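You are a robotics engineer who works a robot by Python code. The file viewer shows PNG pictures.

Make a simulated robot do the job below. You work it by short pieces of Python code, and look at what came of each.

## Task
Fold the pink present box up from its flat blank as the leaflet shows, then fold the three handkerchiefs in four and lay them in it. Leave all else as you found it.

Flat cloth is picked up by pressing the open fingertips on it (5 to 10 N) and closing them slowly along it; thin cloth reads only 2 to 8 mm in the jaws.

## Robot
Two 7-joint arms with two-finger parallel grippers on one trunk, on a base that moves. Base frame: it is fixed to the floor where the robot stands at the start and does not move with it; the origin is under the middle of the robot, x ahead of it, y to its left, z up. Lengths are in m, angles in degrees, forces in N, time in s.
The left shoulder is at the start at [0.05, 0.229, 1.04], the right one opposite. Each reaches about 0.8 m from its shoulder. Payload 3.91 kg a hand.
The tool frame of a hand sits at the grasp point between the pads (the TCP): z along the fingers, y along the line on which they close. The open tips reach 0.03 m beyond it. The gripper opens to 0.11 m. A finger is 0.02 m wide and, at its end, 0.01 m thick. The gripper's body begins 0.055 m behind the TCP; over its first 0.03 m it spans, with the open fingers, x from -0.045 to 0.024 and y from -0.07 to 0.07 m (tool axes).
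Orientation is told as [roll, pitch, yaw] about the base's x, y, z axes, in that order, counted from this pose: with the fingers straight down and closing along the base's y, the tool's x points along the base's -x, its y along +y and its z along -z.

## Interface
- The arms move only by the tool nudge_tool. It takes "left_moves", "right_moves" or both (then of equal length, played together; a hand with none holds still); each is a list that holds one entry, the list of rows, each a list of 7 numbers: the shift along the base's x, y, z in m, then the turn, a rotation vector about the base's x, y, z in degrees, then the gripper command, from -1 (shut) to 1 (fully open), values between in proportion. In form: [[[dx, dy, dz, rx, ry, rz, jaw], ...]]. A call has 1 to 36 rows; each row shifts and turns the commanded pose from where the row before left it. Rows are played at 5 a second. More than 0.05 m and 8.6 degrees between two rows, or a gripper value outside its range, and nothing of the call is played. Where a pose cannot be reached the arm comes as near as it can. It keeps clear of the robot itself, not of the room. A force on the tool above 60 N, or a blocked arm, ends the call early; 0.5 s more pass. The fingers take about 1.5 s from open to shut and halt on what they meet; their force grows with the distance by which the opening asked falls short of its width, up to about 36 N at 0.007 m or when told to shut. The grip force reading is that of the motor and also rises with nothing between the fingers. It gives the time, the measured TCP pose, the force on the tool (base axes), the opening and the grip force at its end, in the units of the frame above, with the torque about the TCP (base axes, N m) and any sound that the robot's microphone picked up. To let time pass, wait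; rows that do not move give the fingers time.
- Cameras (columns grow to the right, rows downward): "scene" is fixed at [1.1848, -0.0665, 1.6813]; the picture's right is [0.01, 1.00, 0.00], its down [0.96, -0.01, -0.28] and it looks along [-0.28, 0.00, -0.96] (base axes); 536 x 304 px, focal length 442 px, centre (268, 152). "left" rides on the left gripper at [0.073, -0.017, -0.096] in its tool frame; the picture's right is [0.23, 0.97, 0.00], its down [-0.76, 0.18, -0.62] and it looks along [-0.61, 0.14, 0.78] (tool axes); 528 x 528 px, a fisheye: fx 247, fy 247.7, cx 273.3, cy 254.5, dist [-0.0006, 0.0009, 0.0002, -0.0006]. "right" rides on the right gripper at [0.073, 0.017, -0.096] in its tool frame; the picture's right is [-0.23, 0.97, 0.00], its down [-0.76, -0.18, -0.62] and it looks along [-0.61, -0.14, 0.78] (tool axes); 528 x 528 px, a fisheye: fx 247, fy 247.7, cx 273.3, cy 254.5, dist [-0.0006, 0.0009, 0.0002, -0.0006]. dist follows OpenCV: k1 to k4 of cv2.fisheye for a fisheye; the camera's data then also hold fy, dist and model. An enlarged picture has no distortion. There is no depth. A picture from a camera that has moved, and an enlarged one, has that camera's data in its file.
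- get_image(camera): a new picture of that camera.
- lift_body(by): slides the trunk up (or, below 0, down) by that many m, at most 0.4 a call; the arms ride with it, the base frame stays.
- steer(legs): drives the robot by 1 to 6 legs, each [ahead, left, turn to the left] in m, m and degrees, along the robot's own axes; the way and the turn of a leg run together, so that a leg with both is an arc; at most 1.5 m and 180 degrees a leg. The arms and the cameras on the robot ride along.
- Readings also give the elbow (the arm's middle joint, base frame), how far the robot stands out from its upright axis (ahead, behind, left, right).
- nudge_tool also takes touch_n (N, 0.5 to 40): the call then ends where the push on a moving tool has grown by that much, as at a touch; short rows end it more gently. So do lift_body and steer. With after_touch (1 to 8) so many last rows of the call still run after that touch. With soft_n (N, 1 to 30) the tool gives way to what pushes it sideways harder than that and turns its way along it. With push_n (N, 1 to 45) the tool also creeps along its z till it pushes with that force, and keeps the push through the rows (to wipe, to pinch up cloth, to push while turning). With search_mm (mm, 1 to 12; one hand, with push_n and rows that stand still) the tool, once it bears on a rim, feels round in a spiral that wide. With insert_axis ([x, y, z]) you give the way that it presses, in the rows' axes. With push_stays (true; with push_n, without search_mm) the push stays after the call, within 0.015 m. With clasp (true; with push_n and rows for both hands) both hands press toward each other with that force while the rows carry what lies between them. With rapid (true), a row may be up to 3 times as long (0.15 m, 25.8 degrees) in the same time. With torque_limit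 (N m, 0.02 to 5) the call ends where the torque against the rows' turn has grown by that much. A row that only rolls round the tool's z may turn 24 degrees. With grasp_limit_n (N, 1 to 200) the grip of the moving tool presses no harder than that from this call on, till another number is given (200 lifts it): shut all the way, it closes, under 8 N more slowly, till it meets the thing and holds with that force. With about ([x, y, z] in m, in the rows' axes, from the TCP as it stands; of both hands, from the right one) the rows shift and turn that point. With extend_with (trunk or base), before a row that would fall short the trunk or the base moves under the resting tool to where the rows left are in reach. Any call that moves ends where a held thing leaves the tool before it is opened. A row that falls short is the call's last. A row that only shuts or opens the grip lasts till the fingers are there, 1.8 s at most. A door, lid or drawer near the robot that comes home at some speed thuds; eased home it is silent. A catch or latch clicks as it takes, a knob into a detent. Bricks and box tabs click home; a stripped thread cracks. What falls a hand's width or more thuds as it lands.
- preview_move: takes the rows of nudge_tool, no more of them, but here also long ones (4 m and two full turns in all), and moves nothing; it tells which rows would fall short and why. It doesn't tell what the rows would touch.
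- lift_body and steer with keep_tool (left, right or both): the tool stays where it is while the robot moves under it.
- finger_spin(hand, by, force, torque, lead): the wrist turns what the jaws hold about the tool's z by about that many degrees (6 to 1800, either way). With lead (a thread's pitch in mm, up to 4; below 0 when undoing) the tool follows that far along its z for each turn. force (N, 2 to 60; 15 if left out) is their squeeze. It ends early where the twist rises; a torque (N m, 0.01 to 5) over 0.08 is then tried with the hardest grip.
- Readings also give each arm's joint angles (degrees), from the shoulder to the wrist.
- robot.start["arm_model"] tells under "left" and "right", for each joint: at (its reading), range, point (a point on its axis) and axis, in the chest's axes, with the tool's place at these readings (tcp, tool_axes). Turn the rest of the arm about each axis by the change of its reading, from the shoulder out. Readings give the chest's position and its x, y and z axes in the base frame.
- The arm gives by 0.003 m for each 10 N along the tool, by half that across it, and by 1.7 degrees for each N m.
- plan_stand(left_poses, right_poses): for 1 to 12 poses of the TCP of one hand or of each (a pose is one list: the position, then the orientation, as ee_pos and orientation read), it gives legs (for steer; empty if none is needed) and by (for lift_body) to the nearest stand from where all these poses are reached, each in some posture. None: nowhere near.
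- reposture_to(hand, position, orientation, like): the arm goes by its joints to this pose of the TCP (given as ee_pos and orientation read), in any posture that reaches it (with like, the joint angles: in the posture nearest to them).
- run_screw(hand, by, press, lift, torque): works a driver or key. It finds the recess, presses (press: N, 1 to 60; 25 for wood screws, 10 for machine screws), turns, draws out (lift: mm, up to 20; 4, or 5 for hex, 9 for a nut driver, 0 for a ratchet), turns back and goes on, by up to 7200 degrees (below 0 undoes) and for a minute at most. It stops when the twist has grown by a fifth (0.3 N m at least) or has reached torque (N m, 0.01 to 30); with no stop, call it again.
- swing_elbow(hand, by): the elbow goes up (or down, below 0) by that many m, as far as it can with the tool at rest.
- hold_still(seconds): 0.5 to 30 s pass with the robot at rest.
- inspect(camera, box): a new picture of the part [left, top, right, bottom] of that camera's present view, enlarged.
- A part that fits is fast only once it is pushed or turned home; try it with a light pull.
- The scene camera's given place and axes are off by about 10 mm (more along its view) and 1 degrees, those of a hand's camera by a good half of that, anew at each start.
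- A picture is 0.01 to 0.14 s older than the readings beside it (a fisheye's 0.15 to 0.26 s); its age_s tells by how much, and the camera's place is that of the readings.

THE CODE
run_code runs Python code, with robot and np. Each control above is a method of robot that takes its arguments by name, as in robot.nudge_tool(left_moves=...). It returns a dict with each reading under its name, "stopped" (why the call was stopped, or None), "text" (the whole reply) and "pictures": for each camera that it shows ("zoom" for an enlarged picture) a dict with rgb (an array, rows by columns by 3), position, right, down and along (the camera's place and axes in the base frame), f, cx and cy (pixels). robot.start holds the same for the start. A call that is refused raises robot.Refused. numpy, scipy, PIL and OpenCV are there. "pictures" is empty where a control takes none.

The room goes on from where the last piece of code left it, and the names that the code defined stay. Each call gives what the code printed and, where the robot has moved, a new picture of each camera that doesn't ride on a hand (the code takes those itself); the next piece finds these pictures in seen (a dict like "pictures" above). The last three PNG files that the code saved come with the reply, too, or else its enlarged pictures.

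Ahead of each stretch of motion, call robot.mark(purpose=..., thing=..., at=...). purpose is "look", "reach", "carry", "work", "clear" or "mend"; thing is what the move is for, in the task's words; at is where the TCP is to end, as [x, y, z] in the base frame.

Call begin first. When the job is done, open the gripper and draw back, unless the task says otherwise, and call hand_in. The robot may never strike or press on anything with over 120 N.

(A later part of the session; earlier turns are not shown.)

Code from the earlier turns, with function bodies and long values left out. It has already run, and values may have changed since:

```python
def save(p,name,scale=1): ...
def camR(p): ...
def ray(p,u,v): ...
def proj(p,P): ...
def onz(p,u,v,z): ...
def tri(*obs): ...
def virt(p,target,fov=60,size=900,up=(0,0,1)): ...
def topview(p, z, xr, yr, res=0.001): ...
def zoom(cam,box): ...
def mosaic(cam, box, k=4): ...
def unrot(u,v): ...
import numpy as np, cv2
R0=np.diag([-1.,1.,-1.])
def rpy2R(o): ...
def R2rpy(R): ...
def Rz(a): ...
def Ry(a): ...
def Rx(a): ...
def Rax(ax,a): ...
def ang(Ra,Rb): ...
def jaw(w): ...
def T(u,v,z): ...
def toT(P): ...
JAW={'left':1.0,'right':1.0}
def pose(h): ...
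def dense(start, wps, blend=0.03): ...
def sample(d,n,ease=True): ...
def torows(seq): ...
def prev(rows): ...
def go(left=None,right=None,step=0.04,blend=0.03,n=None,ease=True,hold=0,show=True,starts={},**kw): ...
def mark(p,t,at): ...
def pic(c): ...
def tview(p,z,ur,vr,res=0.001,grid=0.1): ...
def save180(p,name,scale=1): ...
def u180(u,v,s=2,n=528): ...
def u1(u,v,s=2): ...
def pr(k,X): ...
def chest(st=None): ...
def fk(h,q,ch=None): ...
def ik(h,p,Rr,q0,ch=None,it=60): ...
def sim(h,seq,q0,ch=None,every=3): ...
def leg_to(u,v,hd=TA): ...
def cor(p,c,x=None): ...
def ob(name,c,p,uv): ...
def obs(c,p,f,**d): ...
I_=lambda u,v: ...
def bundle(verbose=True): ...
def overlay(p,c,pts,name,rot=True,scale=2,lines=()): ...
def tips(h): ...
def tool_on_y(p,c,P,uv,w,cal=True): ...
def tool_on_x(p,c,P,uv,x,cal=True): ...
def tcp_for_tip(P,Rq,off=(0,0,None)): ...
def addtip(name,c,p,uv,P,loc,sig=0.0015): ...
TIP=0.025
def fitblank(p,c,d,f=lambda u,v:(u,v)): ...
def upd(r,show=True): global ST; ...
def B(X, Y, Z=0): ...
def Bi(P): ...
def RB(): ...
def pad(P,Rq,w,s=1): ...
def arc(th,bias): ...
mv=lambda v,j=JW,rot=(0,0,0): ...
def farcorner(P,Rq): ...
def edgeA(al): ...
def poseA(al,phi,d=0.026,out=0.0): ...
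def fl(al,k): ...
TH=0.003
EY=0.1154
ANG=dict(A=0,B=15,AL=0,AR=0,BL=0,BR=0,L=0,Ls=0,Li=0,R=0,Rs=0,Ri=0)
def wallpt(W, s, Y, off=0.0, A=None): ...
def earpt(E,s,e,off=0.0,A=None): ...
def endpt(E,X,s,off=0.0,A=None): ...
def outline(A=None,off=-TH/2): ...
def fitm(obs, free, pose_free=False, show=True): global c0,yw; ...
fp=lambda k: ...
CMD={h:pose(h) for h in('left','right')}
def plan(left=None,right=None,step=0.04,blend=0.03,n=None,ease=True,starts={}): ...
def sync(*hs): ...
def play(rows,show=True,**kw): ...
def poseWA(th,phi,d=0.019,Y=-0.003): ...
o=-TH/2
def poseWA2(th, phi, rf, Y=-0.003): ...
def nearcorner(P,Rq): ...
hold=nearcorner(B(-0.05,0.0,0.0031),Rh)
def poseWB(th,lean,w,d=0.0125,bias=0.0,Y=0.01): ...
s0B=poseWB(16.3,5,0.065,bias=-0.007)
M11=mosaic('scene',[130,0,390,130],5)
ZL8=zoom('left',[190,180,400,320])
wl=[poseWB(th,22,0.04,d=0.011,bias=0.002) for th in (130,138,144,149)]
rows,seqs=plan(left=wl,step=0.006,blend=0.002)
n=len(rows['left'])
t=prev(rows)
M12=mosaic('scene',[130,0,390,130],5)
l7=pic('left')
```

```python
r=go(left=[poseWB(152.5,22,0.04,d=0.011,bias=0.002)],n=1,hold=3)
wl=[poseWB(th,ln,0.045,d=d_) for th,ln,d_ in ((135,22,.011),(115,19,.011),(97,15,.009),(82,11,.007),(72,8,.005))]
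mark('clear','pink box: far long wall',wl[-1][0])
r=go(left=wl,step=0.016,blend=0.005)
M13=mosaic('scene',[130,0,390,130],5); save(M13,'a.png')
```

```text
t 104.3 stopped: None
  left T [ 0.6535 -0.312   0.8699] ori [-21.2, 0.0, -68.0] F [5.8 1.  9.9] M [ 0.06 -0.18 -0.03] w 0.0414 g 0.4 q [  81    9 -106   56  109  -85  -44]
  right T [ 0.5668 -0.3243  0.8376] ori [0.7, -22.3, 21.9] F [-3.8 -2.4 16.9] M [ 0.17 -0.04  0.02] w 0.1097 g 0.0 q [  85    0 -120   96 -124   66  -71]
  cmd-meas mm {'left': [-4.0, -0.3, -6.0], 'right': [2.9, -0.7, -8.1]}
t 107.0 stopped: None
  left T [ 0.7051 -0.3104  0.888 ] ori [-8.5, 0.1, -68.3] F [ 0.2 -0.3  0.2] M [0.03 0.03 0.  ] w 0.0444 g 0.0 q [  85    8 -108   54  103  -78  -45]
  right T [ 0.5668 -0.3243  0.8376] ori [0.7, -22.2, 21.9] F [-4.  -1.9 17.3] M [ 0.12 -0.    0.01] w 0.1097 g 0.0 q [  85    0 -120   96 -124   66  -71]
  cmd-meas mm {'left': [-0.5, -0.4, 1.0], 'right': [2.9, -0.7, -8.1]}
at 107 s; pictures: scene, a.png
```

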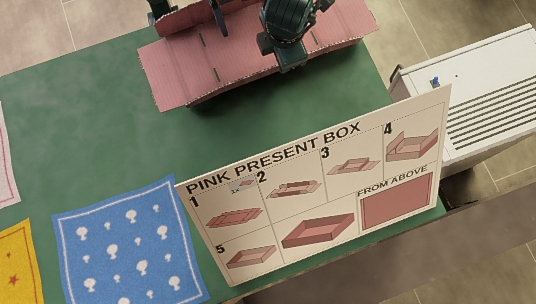

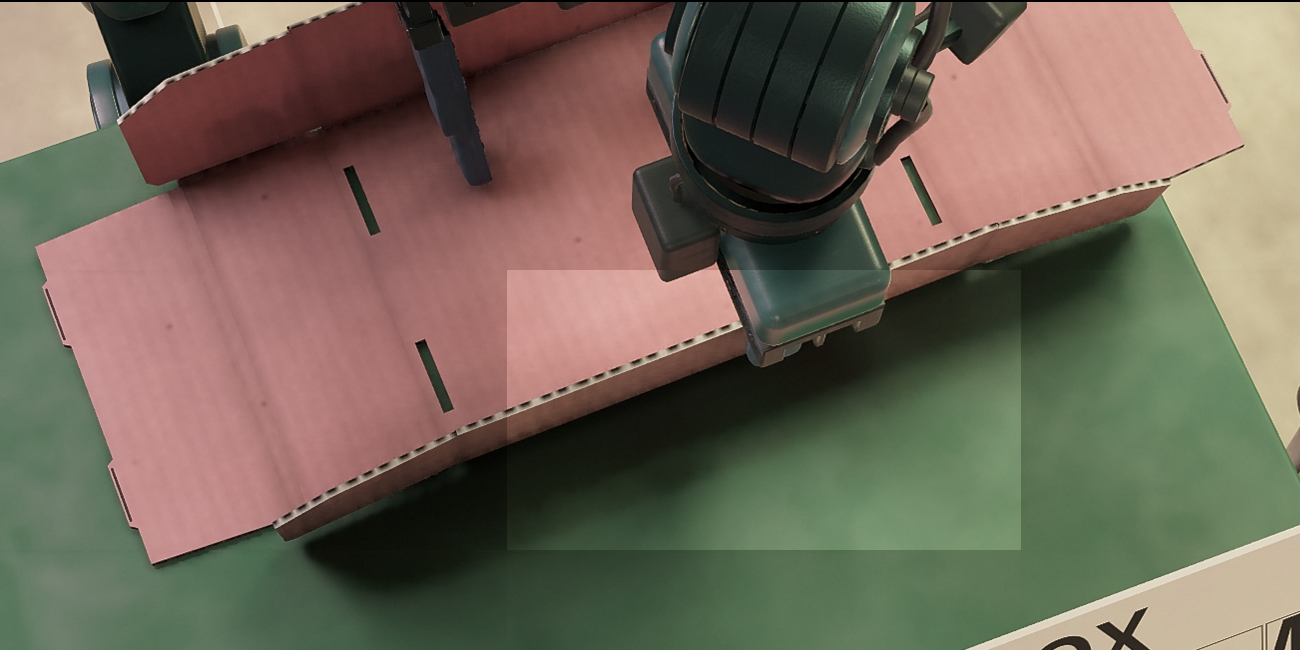

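```python
ANG.update(B=80)
fitm([(M13,'scene',fp('slot1'),(348,167)),(M13,'scene',fp('slot1b'),(375,234)),(M13,'scene',fp('slot4b'),(936,223)),(M13,'scene',fp('eR2'),(1243,146)),(M13,'scene',fp('eL2'),(153,563)),(M13,'scene',fp('eL1'),(36,247)),
 (M13,'scene',lambda A:earpt('AR',0.0428,0.0786,o,A),(118,125)),(M13,'scene',lambda A:wallpt('A',0.0605,-EY,o,A),(288,30)),
 (M13,'scene',lambda A:wallpt('B',0.0605,-EY,0,A),(458,430)),(M13,'scene',lambda A:wallpt('B',0.0605,EY,0,A),(995,225)),(M13,'scene',lambda A:earpt('BR',0.0428,0.0786,0,A),(276,526)),(M13,'scene',lambda A:earpt('BL',0.0428,0.0786,0,A),(1168,182))],['A','B','BR','BL'],True)
def ear_tip(E,th,e=0.055,z=0.032,gap=0.0):
    # centre of the shut fingertips that push ear E to angle th
    A=dict(ANG); A[E]=th
    s=0.03
    for _ in range(4): s+=z-earpt(E,s,e,TH/2,A)[2]
    P=earpt(E,s,e,TH/2,A); n=earpt(E,s,e,0.01+TH/2,A)-P; n[2]=0; n/=np.linalg.norm(n)
    return P+n*(0.01*(abs(n[0])+abs(n[1]))+gap)
def tipP(P,Rq,j=-1): return (B(*P)-TIP*Rq[:,2],Rq,j)
Re=RB()@Ry(-4)@R0
e0=ear_tip('AR',0,gap=0.016)
hl=B(0.0,0.078,0.003+TIP-0.0008); Rv=RB()@Rz(-90)@R0; JH=jaw(0.09)
pr_,pl=CMD['right'][0],CMD['left'][0]
wr=[(pr_+RB()@np.array([0.008,-0.004,0.05]),None,0.6),(pr_+RB()@np.array([0.0,-0.05,0.088]),RB()@Ry(-14)@R0,-0.3),tipP([e0[0],e0[1],0.085],Re),tipP(e0,Re)]
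wl=[(pl+np.array([0,0,0.025]),None,None),(B(0.075,0.06,0.108),None,jaw(0.06)),(hl+np.array([0,0,0.072]),Rv,JH),(hl+np.array([0,0,0.002]),Rv,JH)]
rows,seqs=plan(left=wl,right=wr,step=0.025,blend=0.015); print(len(rows['left']),prev(rows))
def boxpts(s):
    g=[(x,y,z) for x in(-0.045,-0.01,0.024) for y in np.linspace(-0.075,0.075,7) for z in(-0.055,-0.08,-0.105)]
    g=[p for p in g if not(p[0]<-0.03 and abs(p[1])>0.03)]+[(-0.025,y,z) for y in np.linspace(-0.075,0.075,7) for z in(-0.055,-0.08,-0.105)]
    g+=[(0.04*np.cos(a),0.04*np.sin(a),z) for a in np.arange(8)*np.pi/4 for z in(-0.12,-0.15,-0.19,-0.22)]
    g+=[(x,y,z) for x in(0.06,0.1) for y in(-0.035,0,0.035) for z in(-0.085,-0.125)]
    w=(s[2]+1)*0.055/2
    g+=[(x,sg*(w+t),z) for x in(-0.01,0.01) for sg in(-1,1) for t,z in((0,TIP),(0.01,TIP),(0.018,0),(0.02,-0.03))]
    return s[0]+np.array(g)@s[1].T
from scipy.spatial.distance import cdist
def clear2(seqs):
    n=len(next(iter(seqs.values())))
    sl=seqs.get('left',[(*CMD['left'],JAW['left'])]*n); sr=seqs.get('right',[(*CMD['right'],JAW['right'])]*n)
    return np.array([cdist(boxpts(a),boxpts(b)).min() for a,b in zip(sl,sr)])
print((clear2(seqs)*1000).round())
for a,b in zip(seqs['left'],seqs['right']): print((Bi(a[0]+TIP*a[1][:,2])*1000).round(0),round((a[2]+1)*55),(Bi(b[0]+TIP*b[1][:,2])*1000).round(0),round((b[2]+1)*55))
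```

```text
{'A': 80.0, 'B': 78.6, 'BR': -3.9, 'BL': -3.8} [ 0.6164 -0.3228] 1.63 res [0.3 0.2 0.4 0.5 0.1 0.1 0.4 0.2 1.7 1.  0.5 0.5]
15 every row is in reach
[ 66.  64.  59.  48.  38.  48.  41.  51.  69.  91. 109. 131. 148. 149. 148. 148.]
[85. 10. 57.] 45 [-37.  -1.  -1.] 110
[85. 10. 63.] 45 [-36.  -1.   7.] 107
[85. 10. 75.] 45 [-33.  -3.  24.] 99
[82. 20. 82.] 48 [-30.  -5.  46.] 89
[78. 36. 83.] 53 [-33. -21.  61.] 71
[73. 53. 83.] 58 [-38. -38.  76.] 52
[63. 62. 82.] 64 [-44. -56.  86.] 37
[47. 66. 80.] 70 [-57. -76.  86.] 30
[31. 70. 78.] 77 [-70. -96.  85.] 24
[16. 74. 76.] 83 [ -83. -115.   85.] 18
[ 2. 78. 73.] 90 [ -95. -135.   85.] 11
[ 0. 78. 57.] 90 [-108. -155.   85.] 5
[ 0. 78. 40.] 90 [-118. -170.   80.] 0
[ 0. 78. 23.] 90 [-118. -170.   57.] 0
[ 0. 78. 10.] 90 [-118. -170.   40.] 0
[ 0. 78.  4.] 90 [-118. -170.   32.] 0
at 107 s; pictures: scene
```

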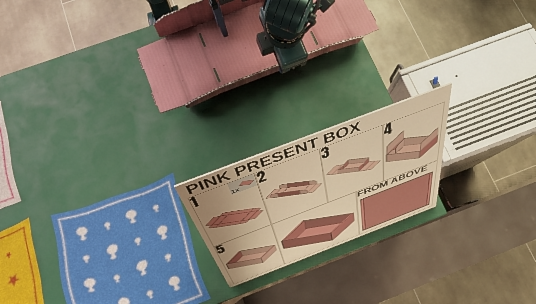

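```python
mark('reach','pink box: near right ear',wr[-1][0])
r=play(rows,show=False)
wr=[tipP(ear_tip('AR',th),Re) for th in (0,15,30,45,60,75,90,105,120,135,150)]
rows,seqs=plan(right=wr,step=0.016,blend=0.004); n=len(rows['right']); print(n,prev(rows),(clear2(seqs)*1000).round())
rows['left']=[mv([0,0,-0.005],JH),mv([0,0,-0.003],JH)]+[mv([0,0,0],JH)]*(n-2)
mark('work','pink box: near right ear in',wr[-1][0])
r=play(rows)
M14=mosaic('scene',[130,0,390,130],5); save(M14,'a.png')
r7=pic('right'); save180(r7,'b.png',2)
```

```text
13 every row is in reach [148. 146. 141. 137. 131. 123. 113. 102.  88.  74.  60.  46.  38.  34.]
t 114.2 stopped: None
  left T [ 0.6162 -0.2445  0.8341] ori [0.3, 0.0, -68.1] F [-1.4  2.  12.3] M [ 0.04 -0.2   0.13] w 0.0897 g 0.1 q [  85   29 -116   93   84  -62  -22]
  right T [ 0.5655 -0.3993  0.8651] ori [0.3, -3.8, 22.0] F [-0.3 -0.8  1.2] M [ 0.   -0.05  0.  ] w 0.0 g 28.7 q [  88   16 -115  100 -100   64  -93]
  cmd-meas mm {'left': [-1.9, -0.4, -5.4], 'right': [1.6, -0.4, -0.7]}
at 114 s; pictures: scene, a.png, b.png
```

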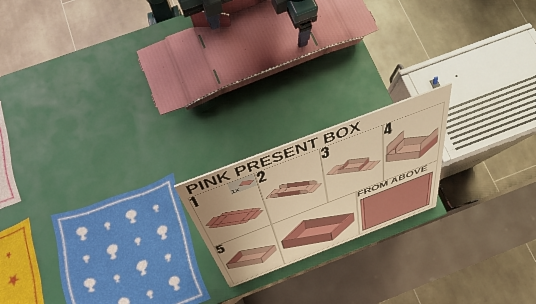

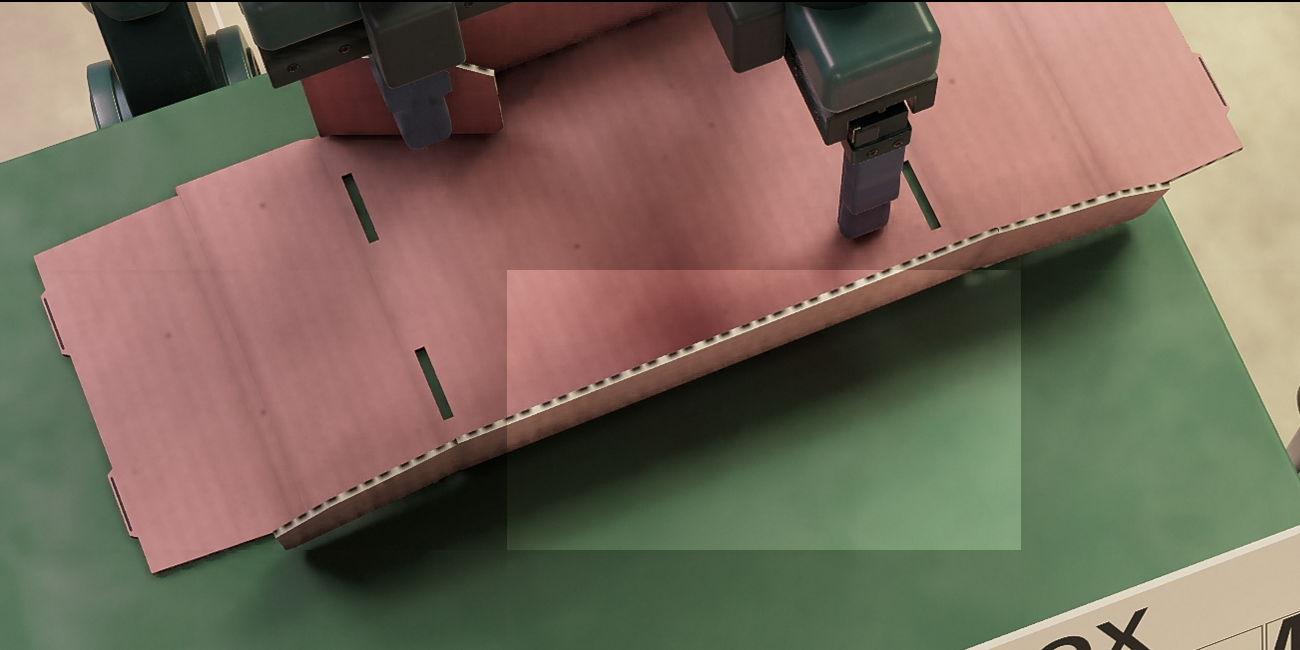

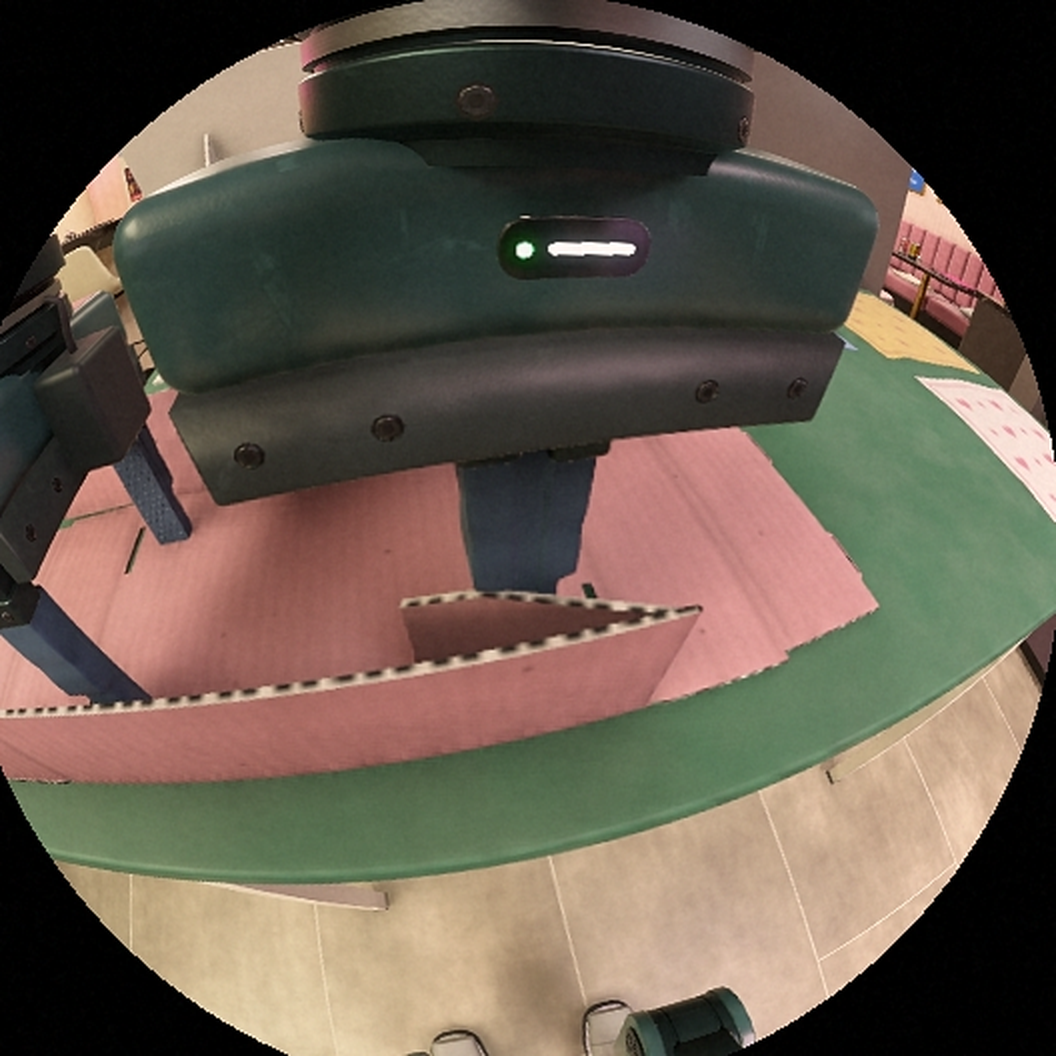

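```python
c0,yw=fitblank(M14,'scene',dict(slot1=(347,174),slot1b=(374,242),slot2=(419,348),slot2b=(448,418),slot4b=(935,228),eR2=(1242,149),eL2=(152,573),eL1=(34,257)))
Re=RB()@Ry(-4)@R0
e0=ear_tip('BR',-4,gap=0.014)
wr=[tipP(ear_tip('AR',th,z=z_),Re) for th,z_ in ((130,0.033),(110,0.036),(92,0.04),(76,0.046))]+[tipP([0.03,-0.16,0.075],Re),tipP([e0[0]-0.004,e0[1],0.082],Re),tipP(e0,Re)]
rows,seqs=plan(right=wr,step=0.022,blend=0.012); n=len(rows['right']); print(n,prev(rows))
for b in seqs['right']: print((Bi(b[0]+TIP*b[1][:,2])*1000).round(0),end=' ')
mark('reach','pink box: far right ear',wr[-1][0])
r=play(rows)
M14=mosaic('scene',[130,0,390,130],5); save(M14,'a.png')
r7=pic('right'); save180(r7,'b.png',2)
```

```text
blank centre [ 0.6191 -0.3245] yaw 1.92 res mm [0.4 0.  0.1 0.2 0.5 0.3 0.3 0.2]
16 every row is in reach
[-53. -73.  32.] [-48. -79.  32.] [-39. -92.  33.] [ -35. -111.   36.] [ -38. -131.   42.] [ -35. -144.   49.] [ -16. -149.   57.] [   3. -153.   64.] [  22. -158.   72.] [  41. -161.   76.] [  62. -163.   78.] [  83. -165.   79.] [ 103. -167.   81.] [ 118. -168.   76.] [ 120. -168.   55.] [ 121. -168.   39.] [ 122. -168.   32.] t 117.8 stopped: None
  left T [ 0.6162 -0.2445  0.8341] ori [0.3, 0.0, -68.1] F [-1.5  2.  12.3] M [ 0.06 -0.24  0.12] w 0.0897 g 0.2 q [  85   29 -116   93   84  -62  -22]
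  right T [ 0.7436 -0.4884  0.8645] ori [0.2, -3.9, 22.5] F [-0.3 -0.1 -0.2] M [ 0.02 -0.03  0.  ] w 0.0 g 28.0 q [  85   15 -112   59  -85   65 -138]
  cmd-meas mm {'left': [-1.9, -0.4, -5.4], 'right': [1.0, -0.3, -0.1]}
at 118 s; pictures: scene, a.png, b.png
```

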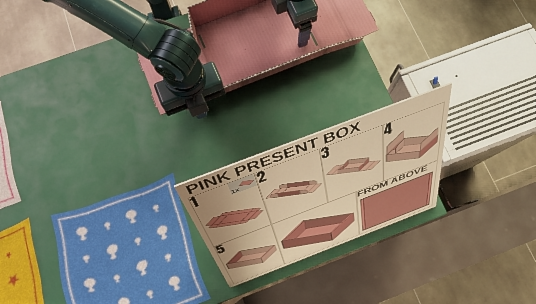

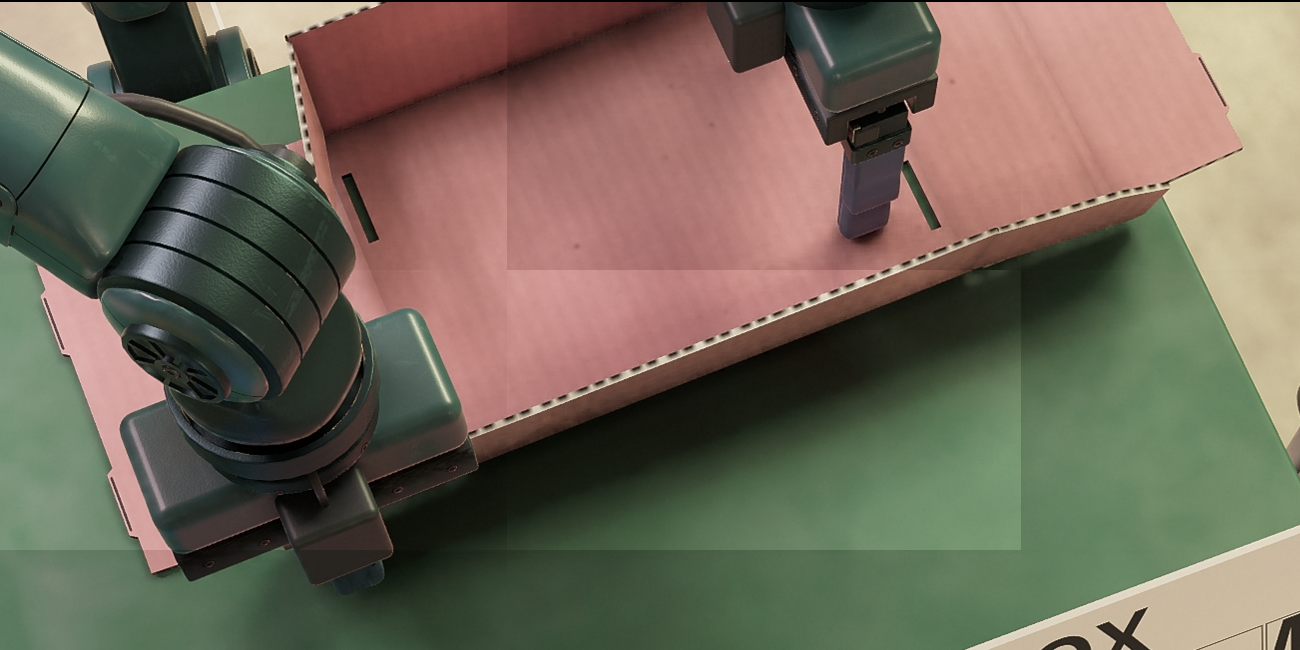

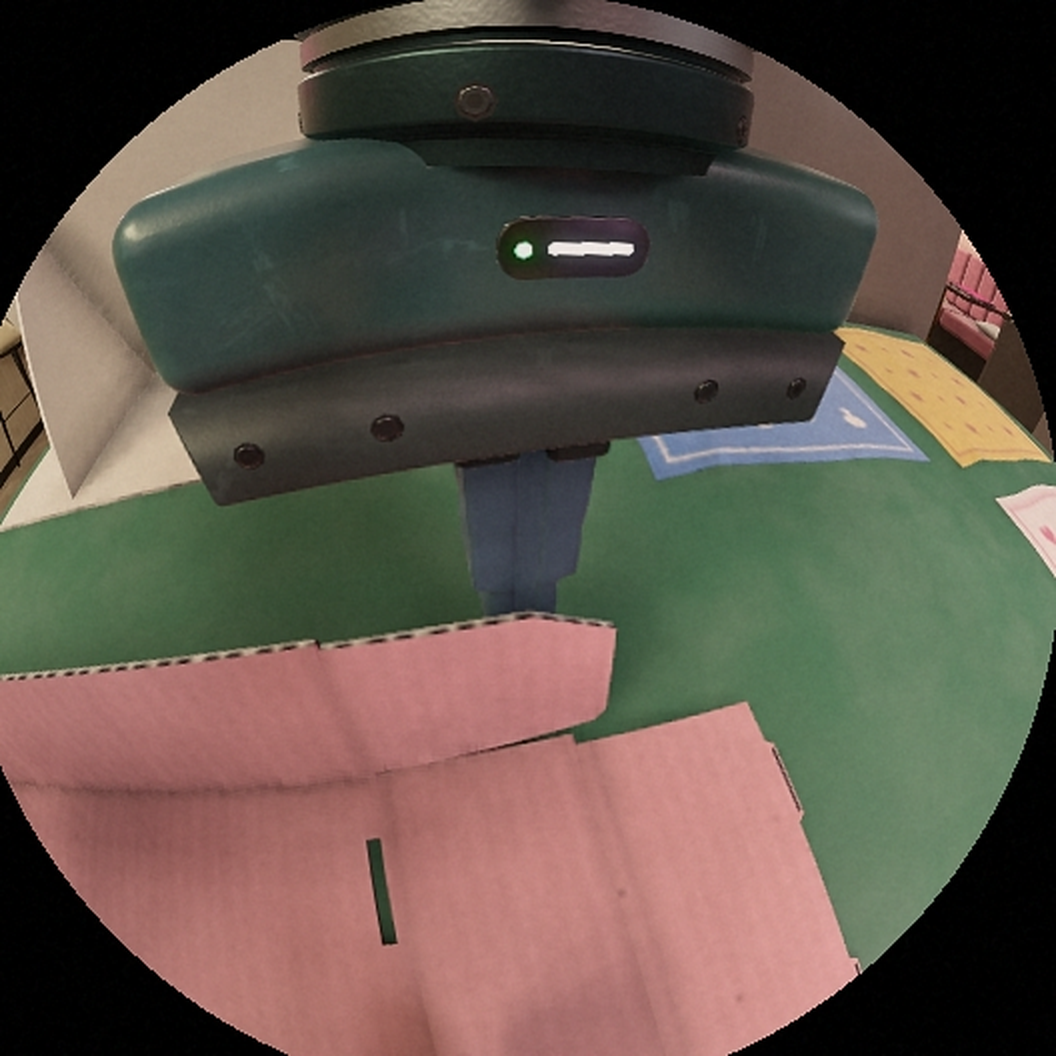

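```python
wr=[tipP(ear_tip('BR',th),Re) for th in (0,15,30,45,60,75,90,105,120,135,151)]
rows,seqs=plan(right=wr,step=0.016,blend=0.004); n=len(rows['right']); print(n,prev(rows),(clear2(seqs)*1000).min().round())
mark('work','pink box: far right ear in',wr[-1][0])
r=play(rows)
Rh=RB()@Rx(0.4)@Ry(-20)@R0; hold=nearcorner(B(-0.035,-0.06,0.0031),Rh); JR=jaw(0.07)
wr=[tipP(ear_tip('BR',th,z=z_),Re) for th,z_ in ((130,0.033),(110,0.038),(92,0.046),(82,0.058))]+[tipP([0.025,-0.135,0.088],Re,-0.7),(hold+RB()@np.array([0.005,-0.012,0.08]),Rh,JR)]
rows,seqs=plan(right=wr,step=0.02,blend=0.012); n=len(rows['right']); print(n,prev(rows),(clear2(seqs)*1000).round())
mark('reach','pink box: hold the floor down',hold)
r=play(rows)
M14=mosaic('scene',[130,0,390,130],5); save(M14,'a.png')
r7=pic('right'); save180(r7,'b.png',2)
```

```text
13 every row is in reach 36.0
t 121.2 stopped: None
  left T [ 0.6157 -0.2443  0.8341] ori [0.3, 0.0, -68.5] F [-2.4  2.7 12.7] M [ 0.04 -0.24 -0.09] w 0.0895 g 0.1 q [  85   29 -116   93   84  -62  -22]
  right T [ 0.6706 -0.3968  0.8641] ori [0.1, -4.0, 22.4] F [-0.9 -0.2  0.5] M [-0.02 -0.08  0.  ] w 0.0 g 28.8 q [  86   10 -112   74  -91   65 -116]
  cmd-meas mm {'left': [-1.5, -0.6, -5.4], 'right': [0.5, -0.7, 0.3]}
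13 every row is in reach [36. 41. 53. 69. 84. 95. 99. 99. 88. 75. 63. 51. 45. 43.]
t 124.2 stopped: None
  left T [ 0.6157 -0.2444  0.8341] ori [0.3, 0.0, -68.5] F [-2.6  2.5 12.8] M [ 0.03 -0.24 -0.07] w 0.0895 g 0.1 q [  85   29 -116   92   83  -62  -22]
  right T [ 0.592  -0.3971  0.9165] ori [0.1, -20.1, 22.3] F [-0.5 -0.1 -0.1] M [ 0.03 -0.06 -0.02] w 0.0699 g 0.1 q [  95   16 -116  108 -115   67  -81]
  cmd-meas mm {'left': [-1.4, -0.5, -5.4], 'right': [0.4, -0.5, 1.0]}
at 124 s; pictures: scene, a.png, b.png
```

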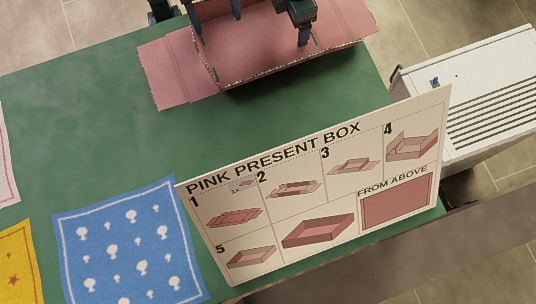

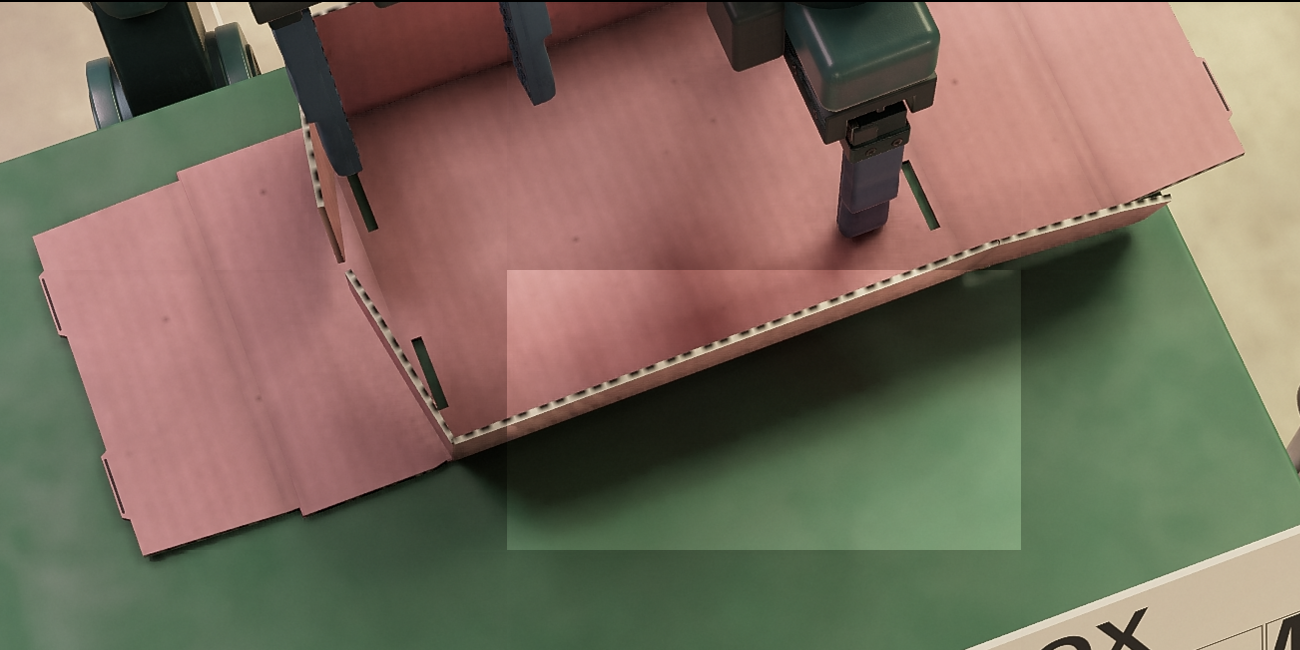

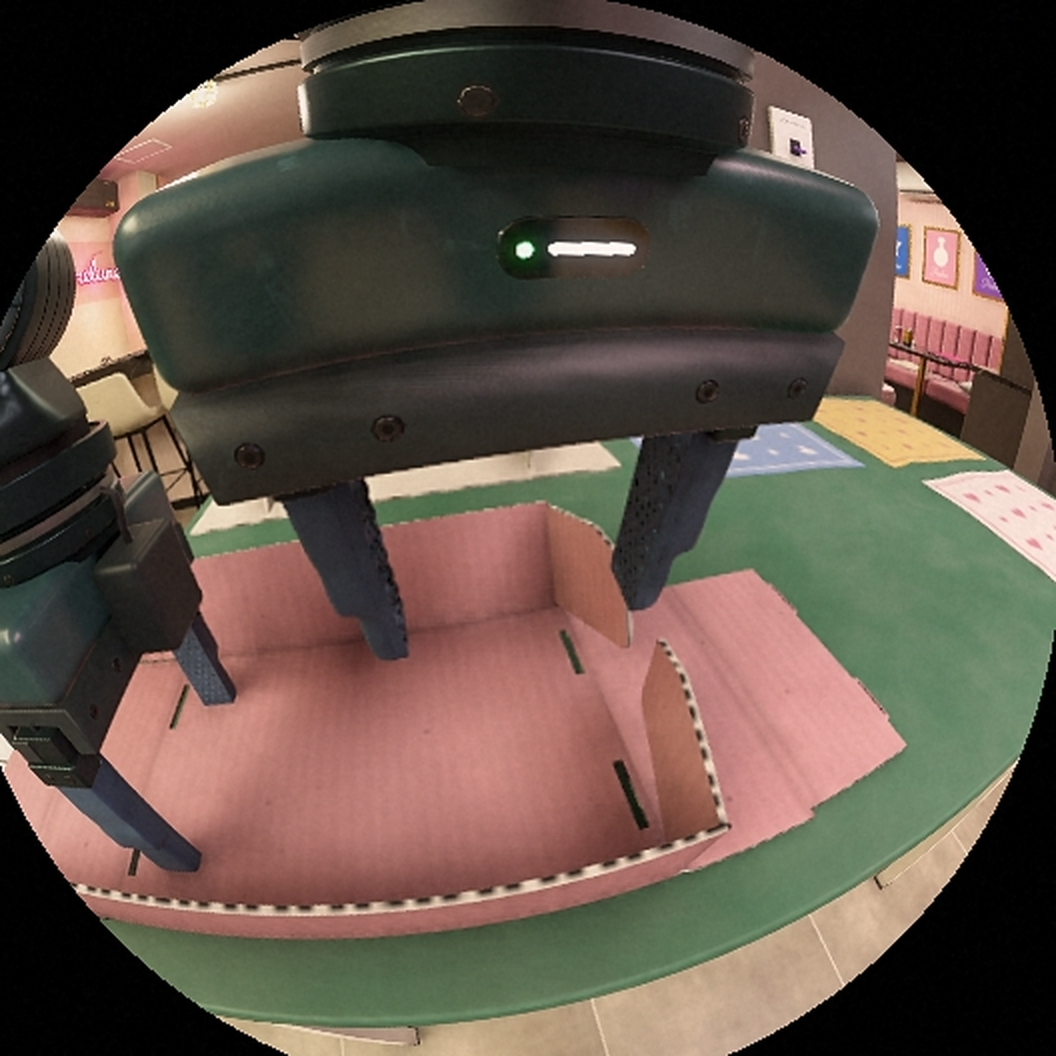

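```python
ANG.update(AR=80,BR=80)
fitm([(M14,'scene',fp('slot1b'),(373,230)),(M14,'scene',fp('slot2'),(417,338)),(M14,'scene',fp('slot4b'),(935,228)),(M14,'scene',fp('eR2'),(1244,153)),(M14,'scene',fp('eL2'),(144,555)),(M14,'scene',fp('eL1'),(33,237)),
 (M14,'scene',lambda A:earpt('AR',0.0428,0.0786,0,A),(322,206)),(M14,'scene',lambda A:earpt('AR',0.0055,0.0786,0,A),(340,258)),
 (M14,'scene',lambda A:wallpt('B',0.0605,-EY,0,A),(455,440)),(M14,'scene',lambda A:wallpt('B',0.0605,EY,0,A),(996,241)),(M14,'scene',lambda A:earpt('BR',0.0428,0.0786,0,A),(348,270)),(M14,'scene',lambda A:earpt('BL',0.0428,0.0786,0,A),(1170,198))],['A','B','AR','BR','BL'],True)
overlay(M14,'scene',[],'a.png',rot=False,scale=1,lines=outline())
Rh=RB()@Rx(0.4)@Ry(-20)@R0; hold=nearcorner(B(-0.035,-0.06,0.0031),Rh)
Rle=RB()@Ry(-3)@Rz(-90)@R0
e0=ear_tip('BL',ANG['BL'],gap=0.014)
pl=CMD['left'][0]
wl=[(pl+np.array([0,0,0.045]),None,jaw(0.06)),(pl+RB()@np.array([0.02,0.02,0.088]),Rle,-0.6),tipP([e0[0]-0.004,e0[1],0.083],Rle),tipP(e0,Rle)]
wr=[(hold+np.array([0,0,0.05]),Rh,JR),(hold+np.array([0,0,0.002]),Rh,JR)]
rows,seqs=plan(left=wl,right=wr,step=0.025,blend=0.015); n=len(rows['right']); print(n,prev(rows),(clear2(seqs)*1000).round())
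```

```text
{'A': 81.5, 'B': 74.0, 'AR': 79.8, 'BR': 80.3, 'BL': -4.0} [ 0.6159 -0.3233] 0.64 res [0.3 0.9 0.2 0.5 0.4 0.5 0.6 0.9 1.5 0.9 1.7 0. ]
13 every row is in reach [ 43.  44.  31.  29.  37.  51.  73.  91. 110. 132. 152. 152. 150. 150.]
at 124 s; pictures: scene, a.png
```

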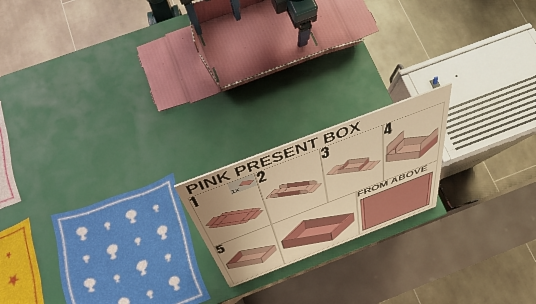

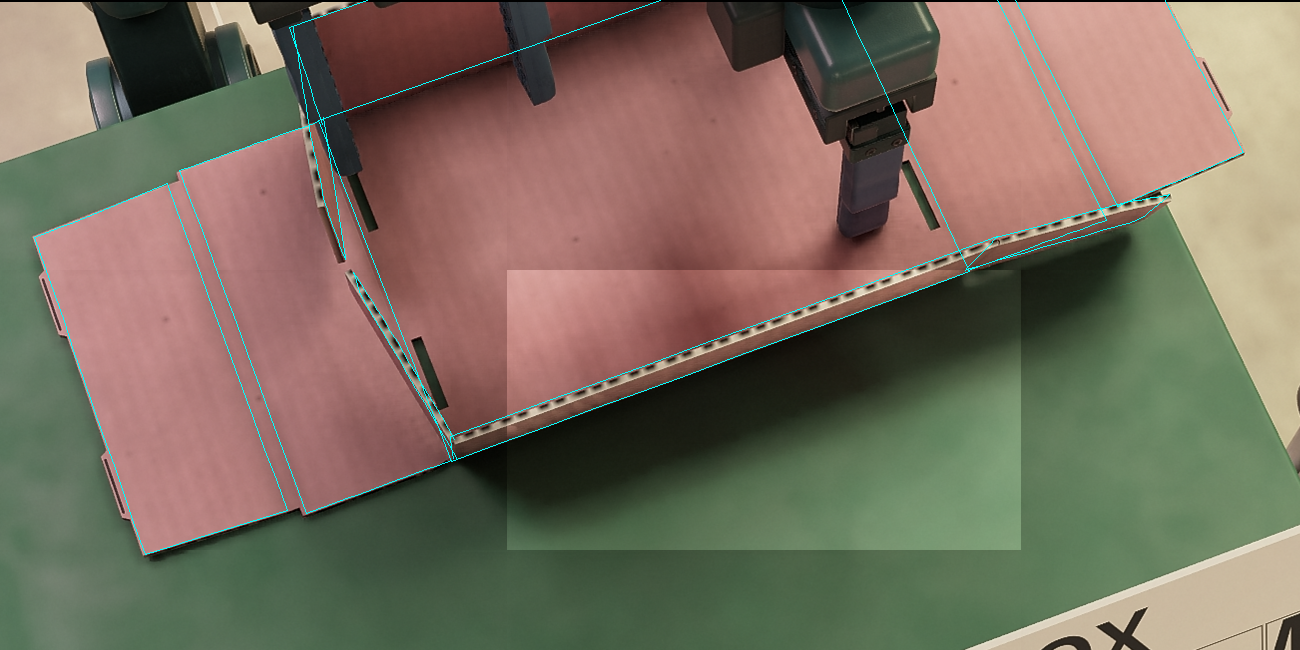

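```python
mark('reach','pink box: far left ear',wl[-1][0])
r=play(rows,show=False)
ANG['B']=79
wl=[tipP(ear_tip('BL',th),Rle) for th in (0,15,30,45,60,75,90,105,120,135,151)]
rows,seqs=plan(left=wl,step=0.016,blend=0.004); n=len(rows['left']); print(n,prev(rows),(clear2(seqs)*1000).min().round())
rows['right']=[mv([0,0,-0.005],JR),mv([0,0,-0.0035],JR)]+[mv([0,0,0],JR)]*(n-2)
mark('work','pink box: far left ear in',wl[-1][0])
r=play(rows)
e0=ear_tip('AL',0,gap=0.015)
wl=[tipP(ear_tip('BL',th,z=z_),Rle) for th,z_ in ((130,0.032),(110,0.033),(92,0.035),(72,0.04))]+[tipP([-0.03,0.165,0.072],Rle),tipP([e0[0]+0.004,e0[1],0.082],Rle),tipP(e0,Rle)]
rows,seqs=plan(left=wl,step=0.022,blend=0.012); n=len(rows['left']); print(n,prev(rows),(clear2(seqs)*1000).min().round())
mark('reach','pink box: near left ear',wl[-1][0])
if not r['stopped']: r=play(rows)
M15=mosaic('scene',[130,0,390,130],5); save(M15,'a.png')
l7=pic('left'); save180(l7,'b.png',2)
```

```text
13 every row is in reach 38.0
t 131.4 stopped: None
  left T [ 0.6654 -0.2479  0.8635] ori [2.6, -0.1, -69.3] F [-0.5  0.2  0.7] M [0.   0.01 0.  ] w 0.0 g 28.3 q [  87   26 -113   84   88  -64  -30]
  right T [ 0.5817 -0.3827  0.8377] ori [0.6, -20.2, 21.0] F [-1.8 -2.6 15. ] M [ 0.14 -0.07  0.  ] w 0.0697 g 0.0 q [  86   10 -121  102 -124   63  -75]
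  cmd-meas mm {'left': [-0.6, -0.2, 1.0], 'right': [0.7, -1.2, -6.7]}
16 every row is in reach 37.0
t 135.0 stopped: None
  left T [ 0.4969 -0.1536  0.8634] ori [2.6, 0.0, -69.4] F [0.2 0.  0.1] M [0.01 0.04 0.01] w 0.0 g 28.0 q [  91   55 -123  126   67  -63  -13]
  right T [ 0.5817 -0.3827  0.8377] ori [0.6, -20.2, 21.0] F [-1.9 -2.4 15. ] M [ 0.13 -0.06  0.  ] w 0.0697 g 0.2 q [  87   10 -121  102 -124   63  -75]
  cmd-meas mm {'left': [-0.8, -0.7, 1.1], 'right': [0.7, -1.2, -6.7]}
at 135 s; pictures: scene, a.png, b.png
```

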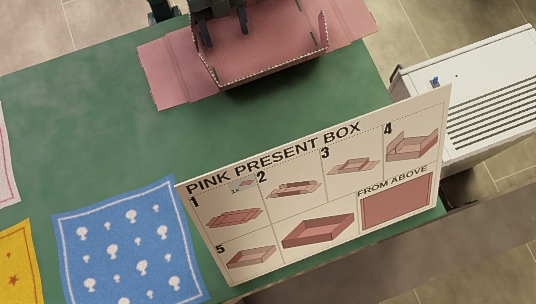

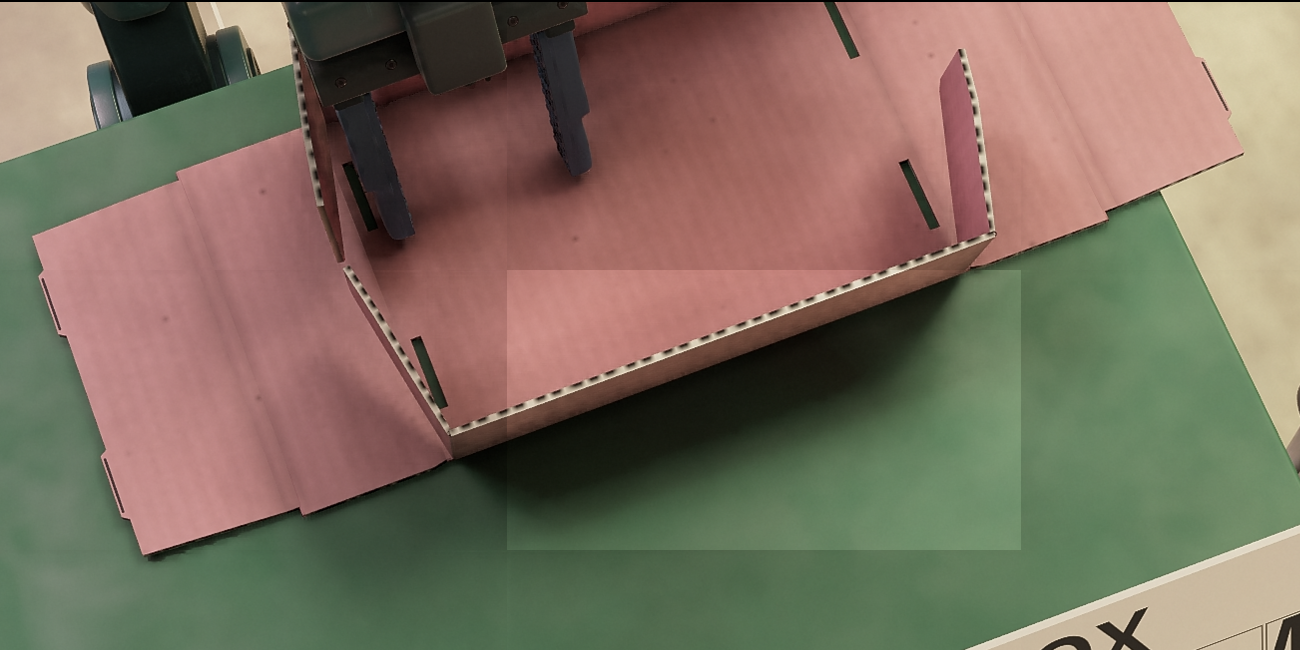

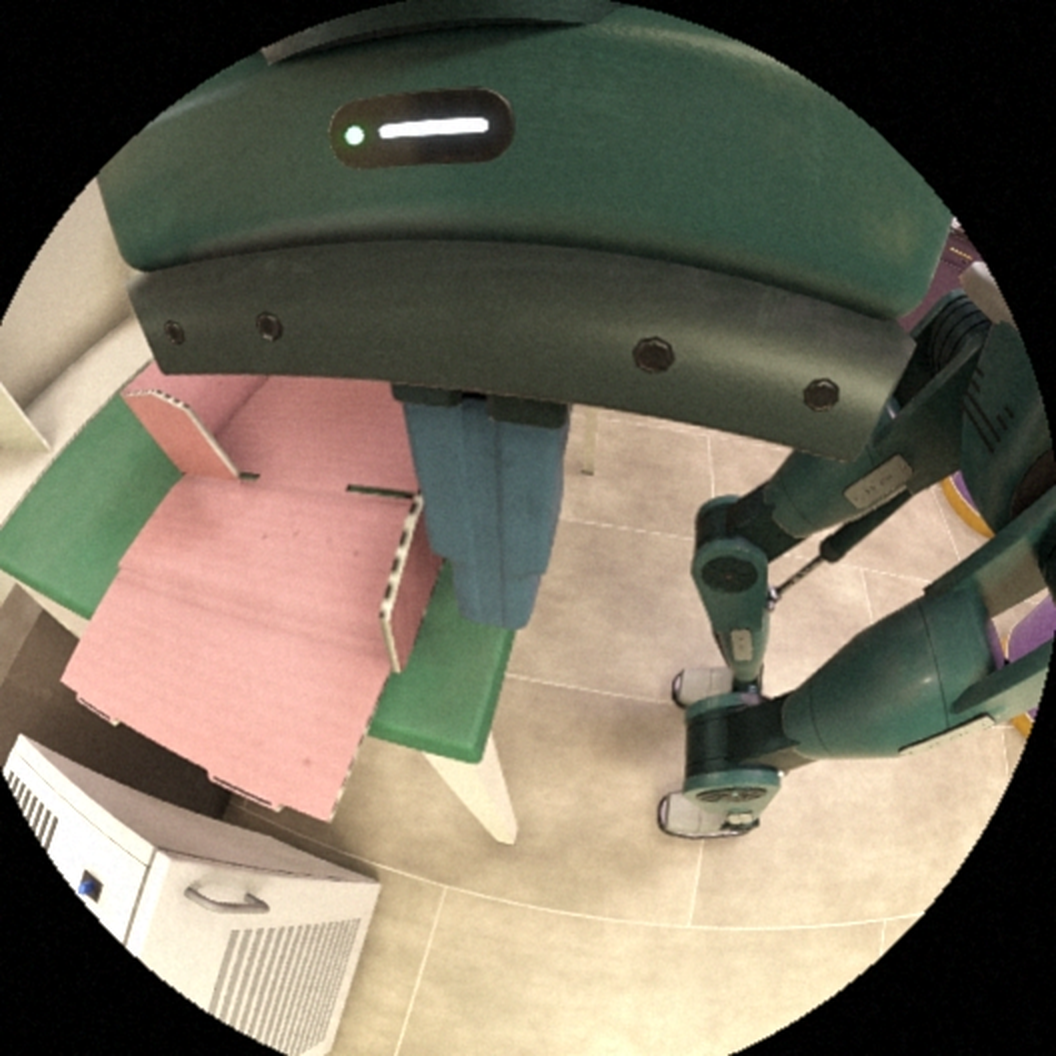

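```python
ANG.update(BL=72,B=77)
wl=[tipP(ear_tip('AL',th),Rle) for th in (0,15,30,45,60,75,90,105,120,135,153)]
rows,seqs=plan(left=wl,step=0.016,blend=0.004); n=len(rows['left']); print(n,prev(rows),(clear2(seqs)*1000).min().round())
mark('work','pink box: near left ear in',wl[-1][0])
r=play(rows)
def RL(lean,E='L'): return RB()@Rx(-lean if E=='L' else lean)@R0
def backc(P,Rq,w,E='L'): return np.asarray(P)-Rq@np.array([0,(-1 if E=='L' else 1)*(w/2+0.0095),TIP])
R30=RL(30); sL=backc(B(0,0.2477+0.005,0)+0.016*R30[:,2],R30,0)
wl=[tipP(ear_tip('AL',th,z=z_),Rle) for th,z_ in ((130,0.032),(110,0.033),(92,0.034))]+[tipP(ear_tip('AL',72,z=0.036),Rz(8)@Rle),tipP([-0.02,0.21,0.042],RB()@Rx(-14)@Rz(-45)@R0),(sL+RB()@np.array([0,0.016,0.04]),R30,-1),(sL+RB()@np.array([0,0.012,0.002]),R30,-1),(sL,R30,-1)]
rows,seqs=plan(left=wl,step=0.035,blend=0.01); n=len(rows['left']); t=prev(rows); print(n,t,(clear2(seqs)*1000).min().round())
for b in seqs['left']: print((Bi(b[0]+TIP*b[1][:,2])*1000).round(0),end=' ')
```

```text
13 every row is in reach 17.0
t 137.9 stopped: None
  left T [ 0.5633 -0.251   0.8639] ori [2.7, -0.1, -69.3] F [0.1 0.7 0.6] M [ 0.03 -0.    0.01] w 0.0 g 27.9 q [  89   33 -117  109   77  -64  -10]
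  right T [ 0.5817 -0.3827  0.8377] ori [0.6, -20.2, 21.0] F [-2.  -2.3 15.3] M [ 0.12 -0.07  0.  ] w 0.0697 g 0.2 q [  86   10 -121  102 -124   63  -75]
  cmd-meas mm {'left': [-1.0, 0.3, 0.6], 'right': [0.7, -1.2, -6.7]}
21 every row is in reach 17.0
[-52.  73.  32.] [-44.  83.  32.] [-34. 106.  33.] [-37. 132.  35.] [-42. 147.  36.] [-39. 156.  37.] [-36. 166.  38.] [-32. 175.  39.] [-29. 185.  39.] [-26. 194.  40.] [-22. 204.  41.] [-19. 213.  41.] [-17. 220.  38.] [-15. 227.  36.] [-12. 235.  33.] [-10. 242.  31.] [ -7. 249.  28.] [ -5. 257.  25.] [ -2. 264.  23.] [ -0. 268.   9.] [ -0. 264. -16.] [ -0. 253. -19.]
at 138 s; pictures: scene
```

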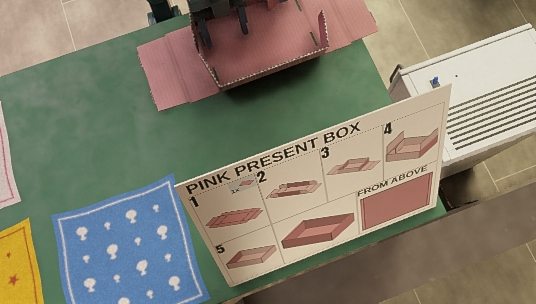

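```python
mark('reach','pink box: left end flap',sL)
r=play(rows)
ANG.update(AL=75)
l7=pic('left'); overlay(l7,'left',[],'b.png',lines=outline())
r7=pic('right'); save180(r7,'c.png',2)
M15=mosaic('scene',[130,0,390,130],5); save(M15,'a.png')
```

```text
t 142.6 stopped: None
  left T [ 0.6134 -0.0582  0.8098] ori [-30.3, 0.0, 20.6] F [ 0.2 -1.   0.2] M [ 0.14  0.02 -0.01] w 0.0 g 27.5 q [  74   59 -110   79  125  -50   -1]
  right T [ 0.5817 -0.3827  0.8377] ori [0.6, -20.2, 21.0] F [-1.7 -2.3 16. ] M [ 0.1  -0.06 -0.01] w 0.0697 g 0.0 q [  86   10 -121  102 -124   63  -75]
  cmd-meas mm {'left': [-0.5, 0.3, 0.7], 'right': [0.7, -1.2, -6.7]}
at 143 s; pictures: scene, b.png, c.png, a.png
```

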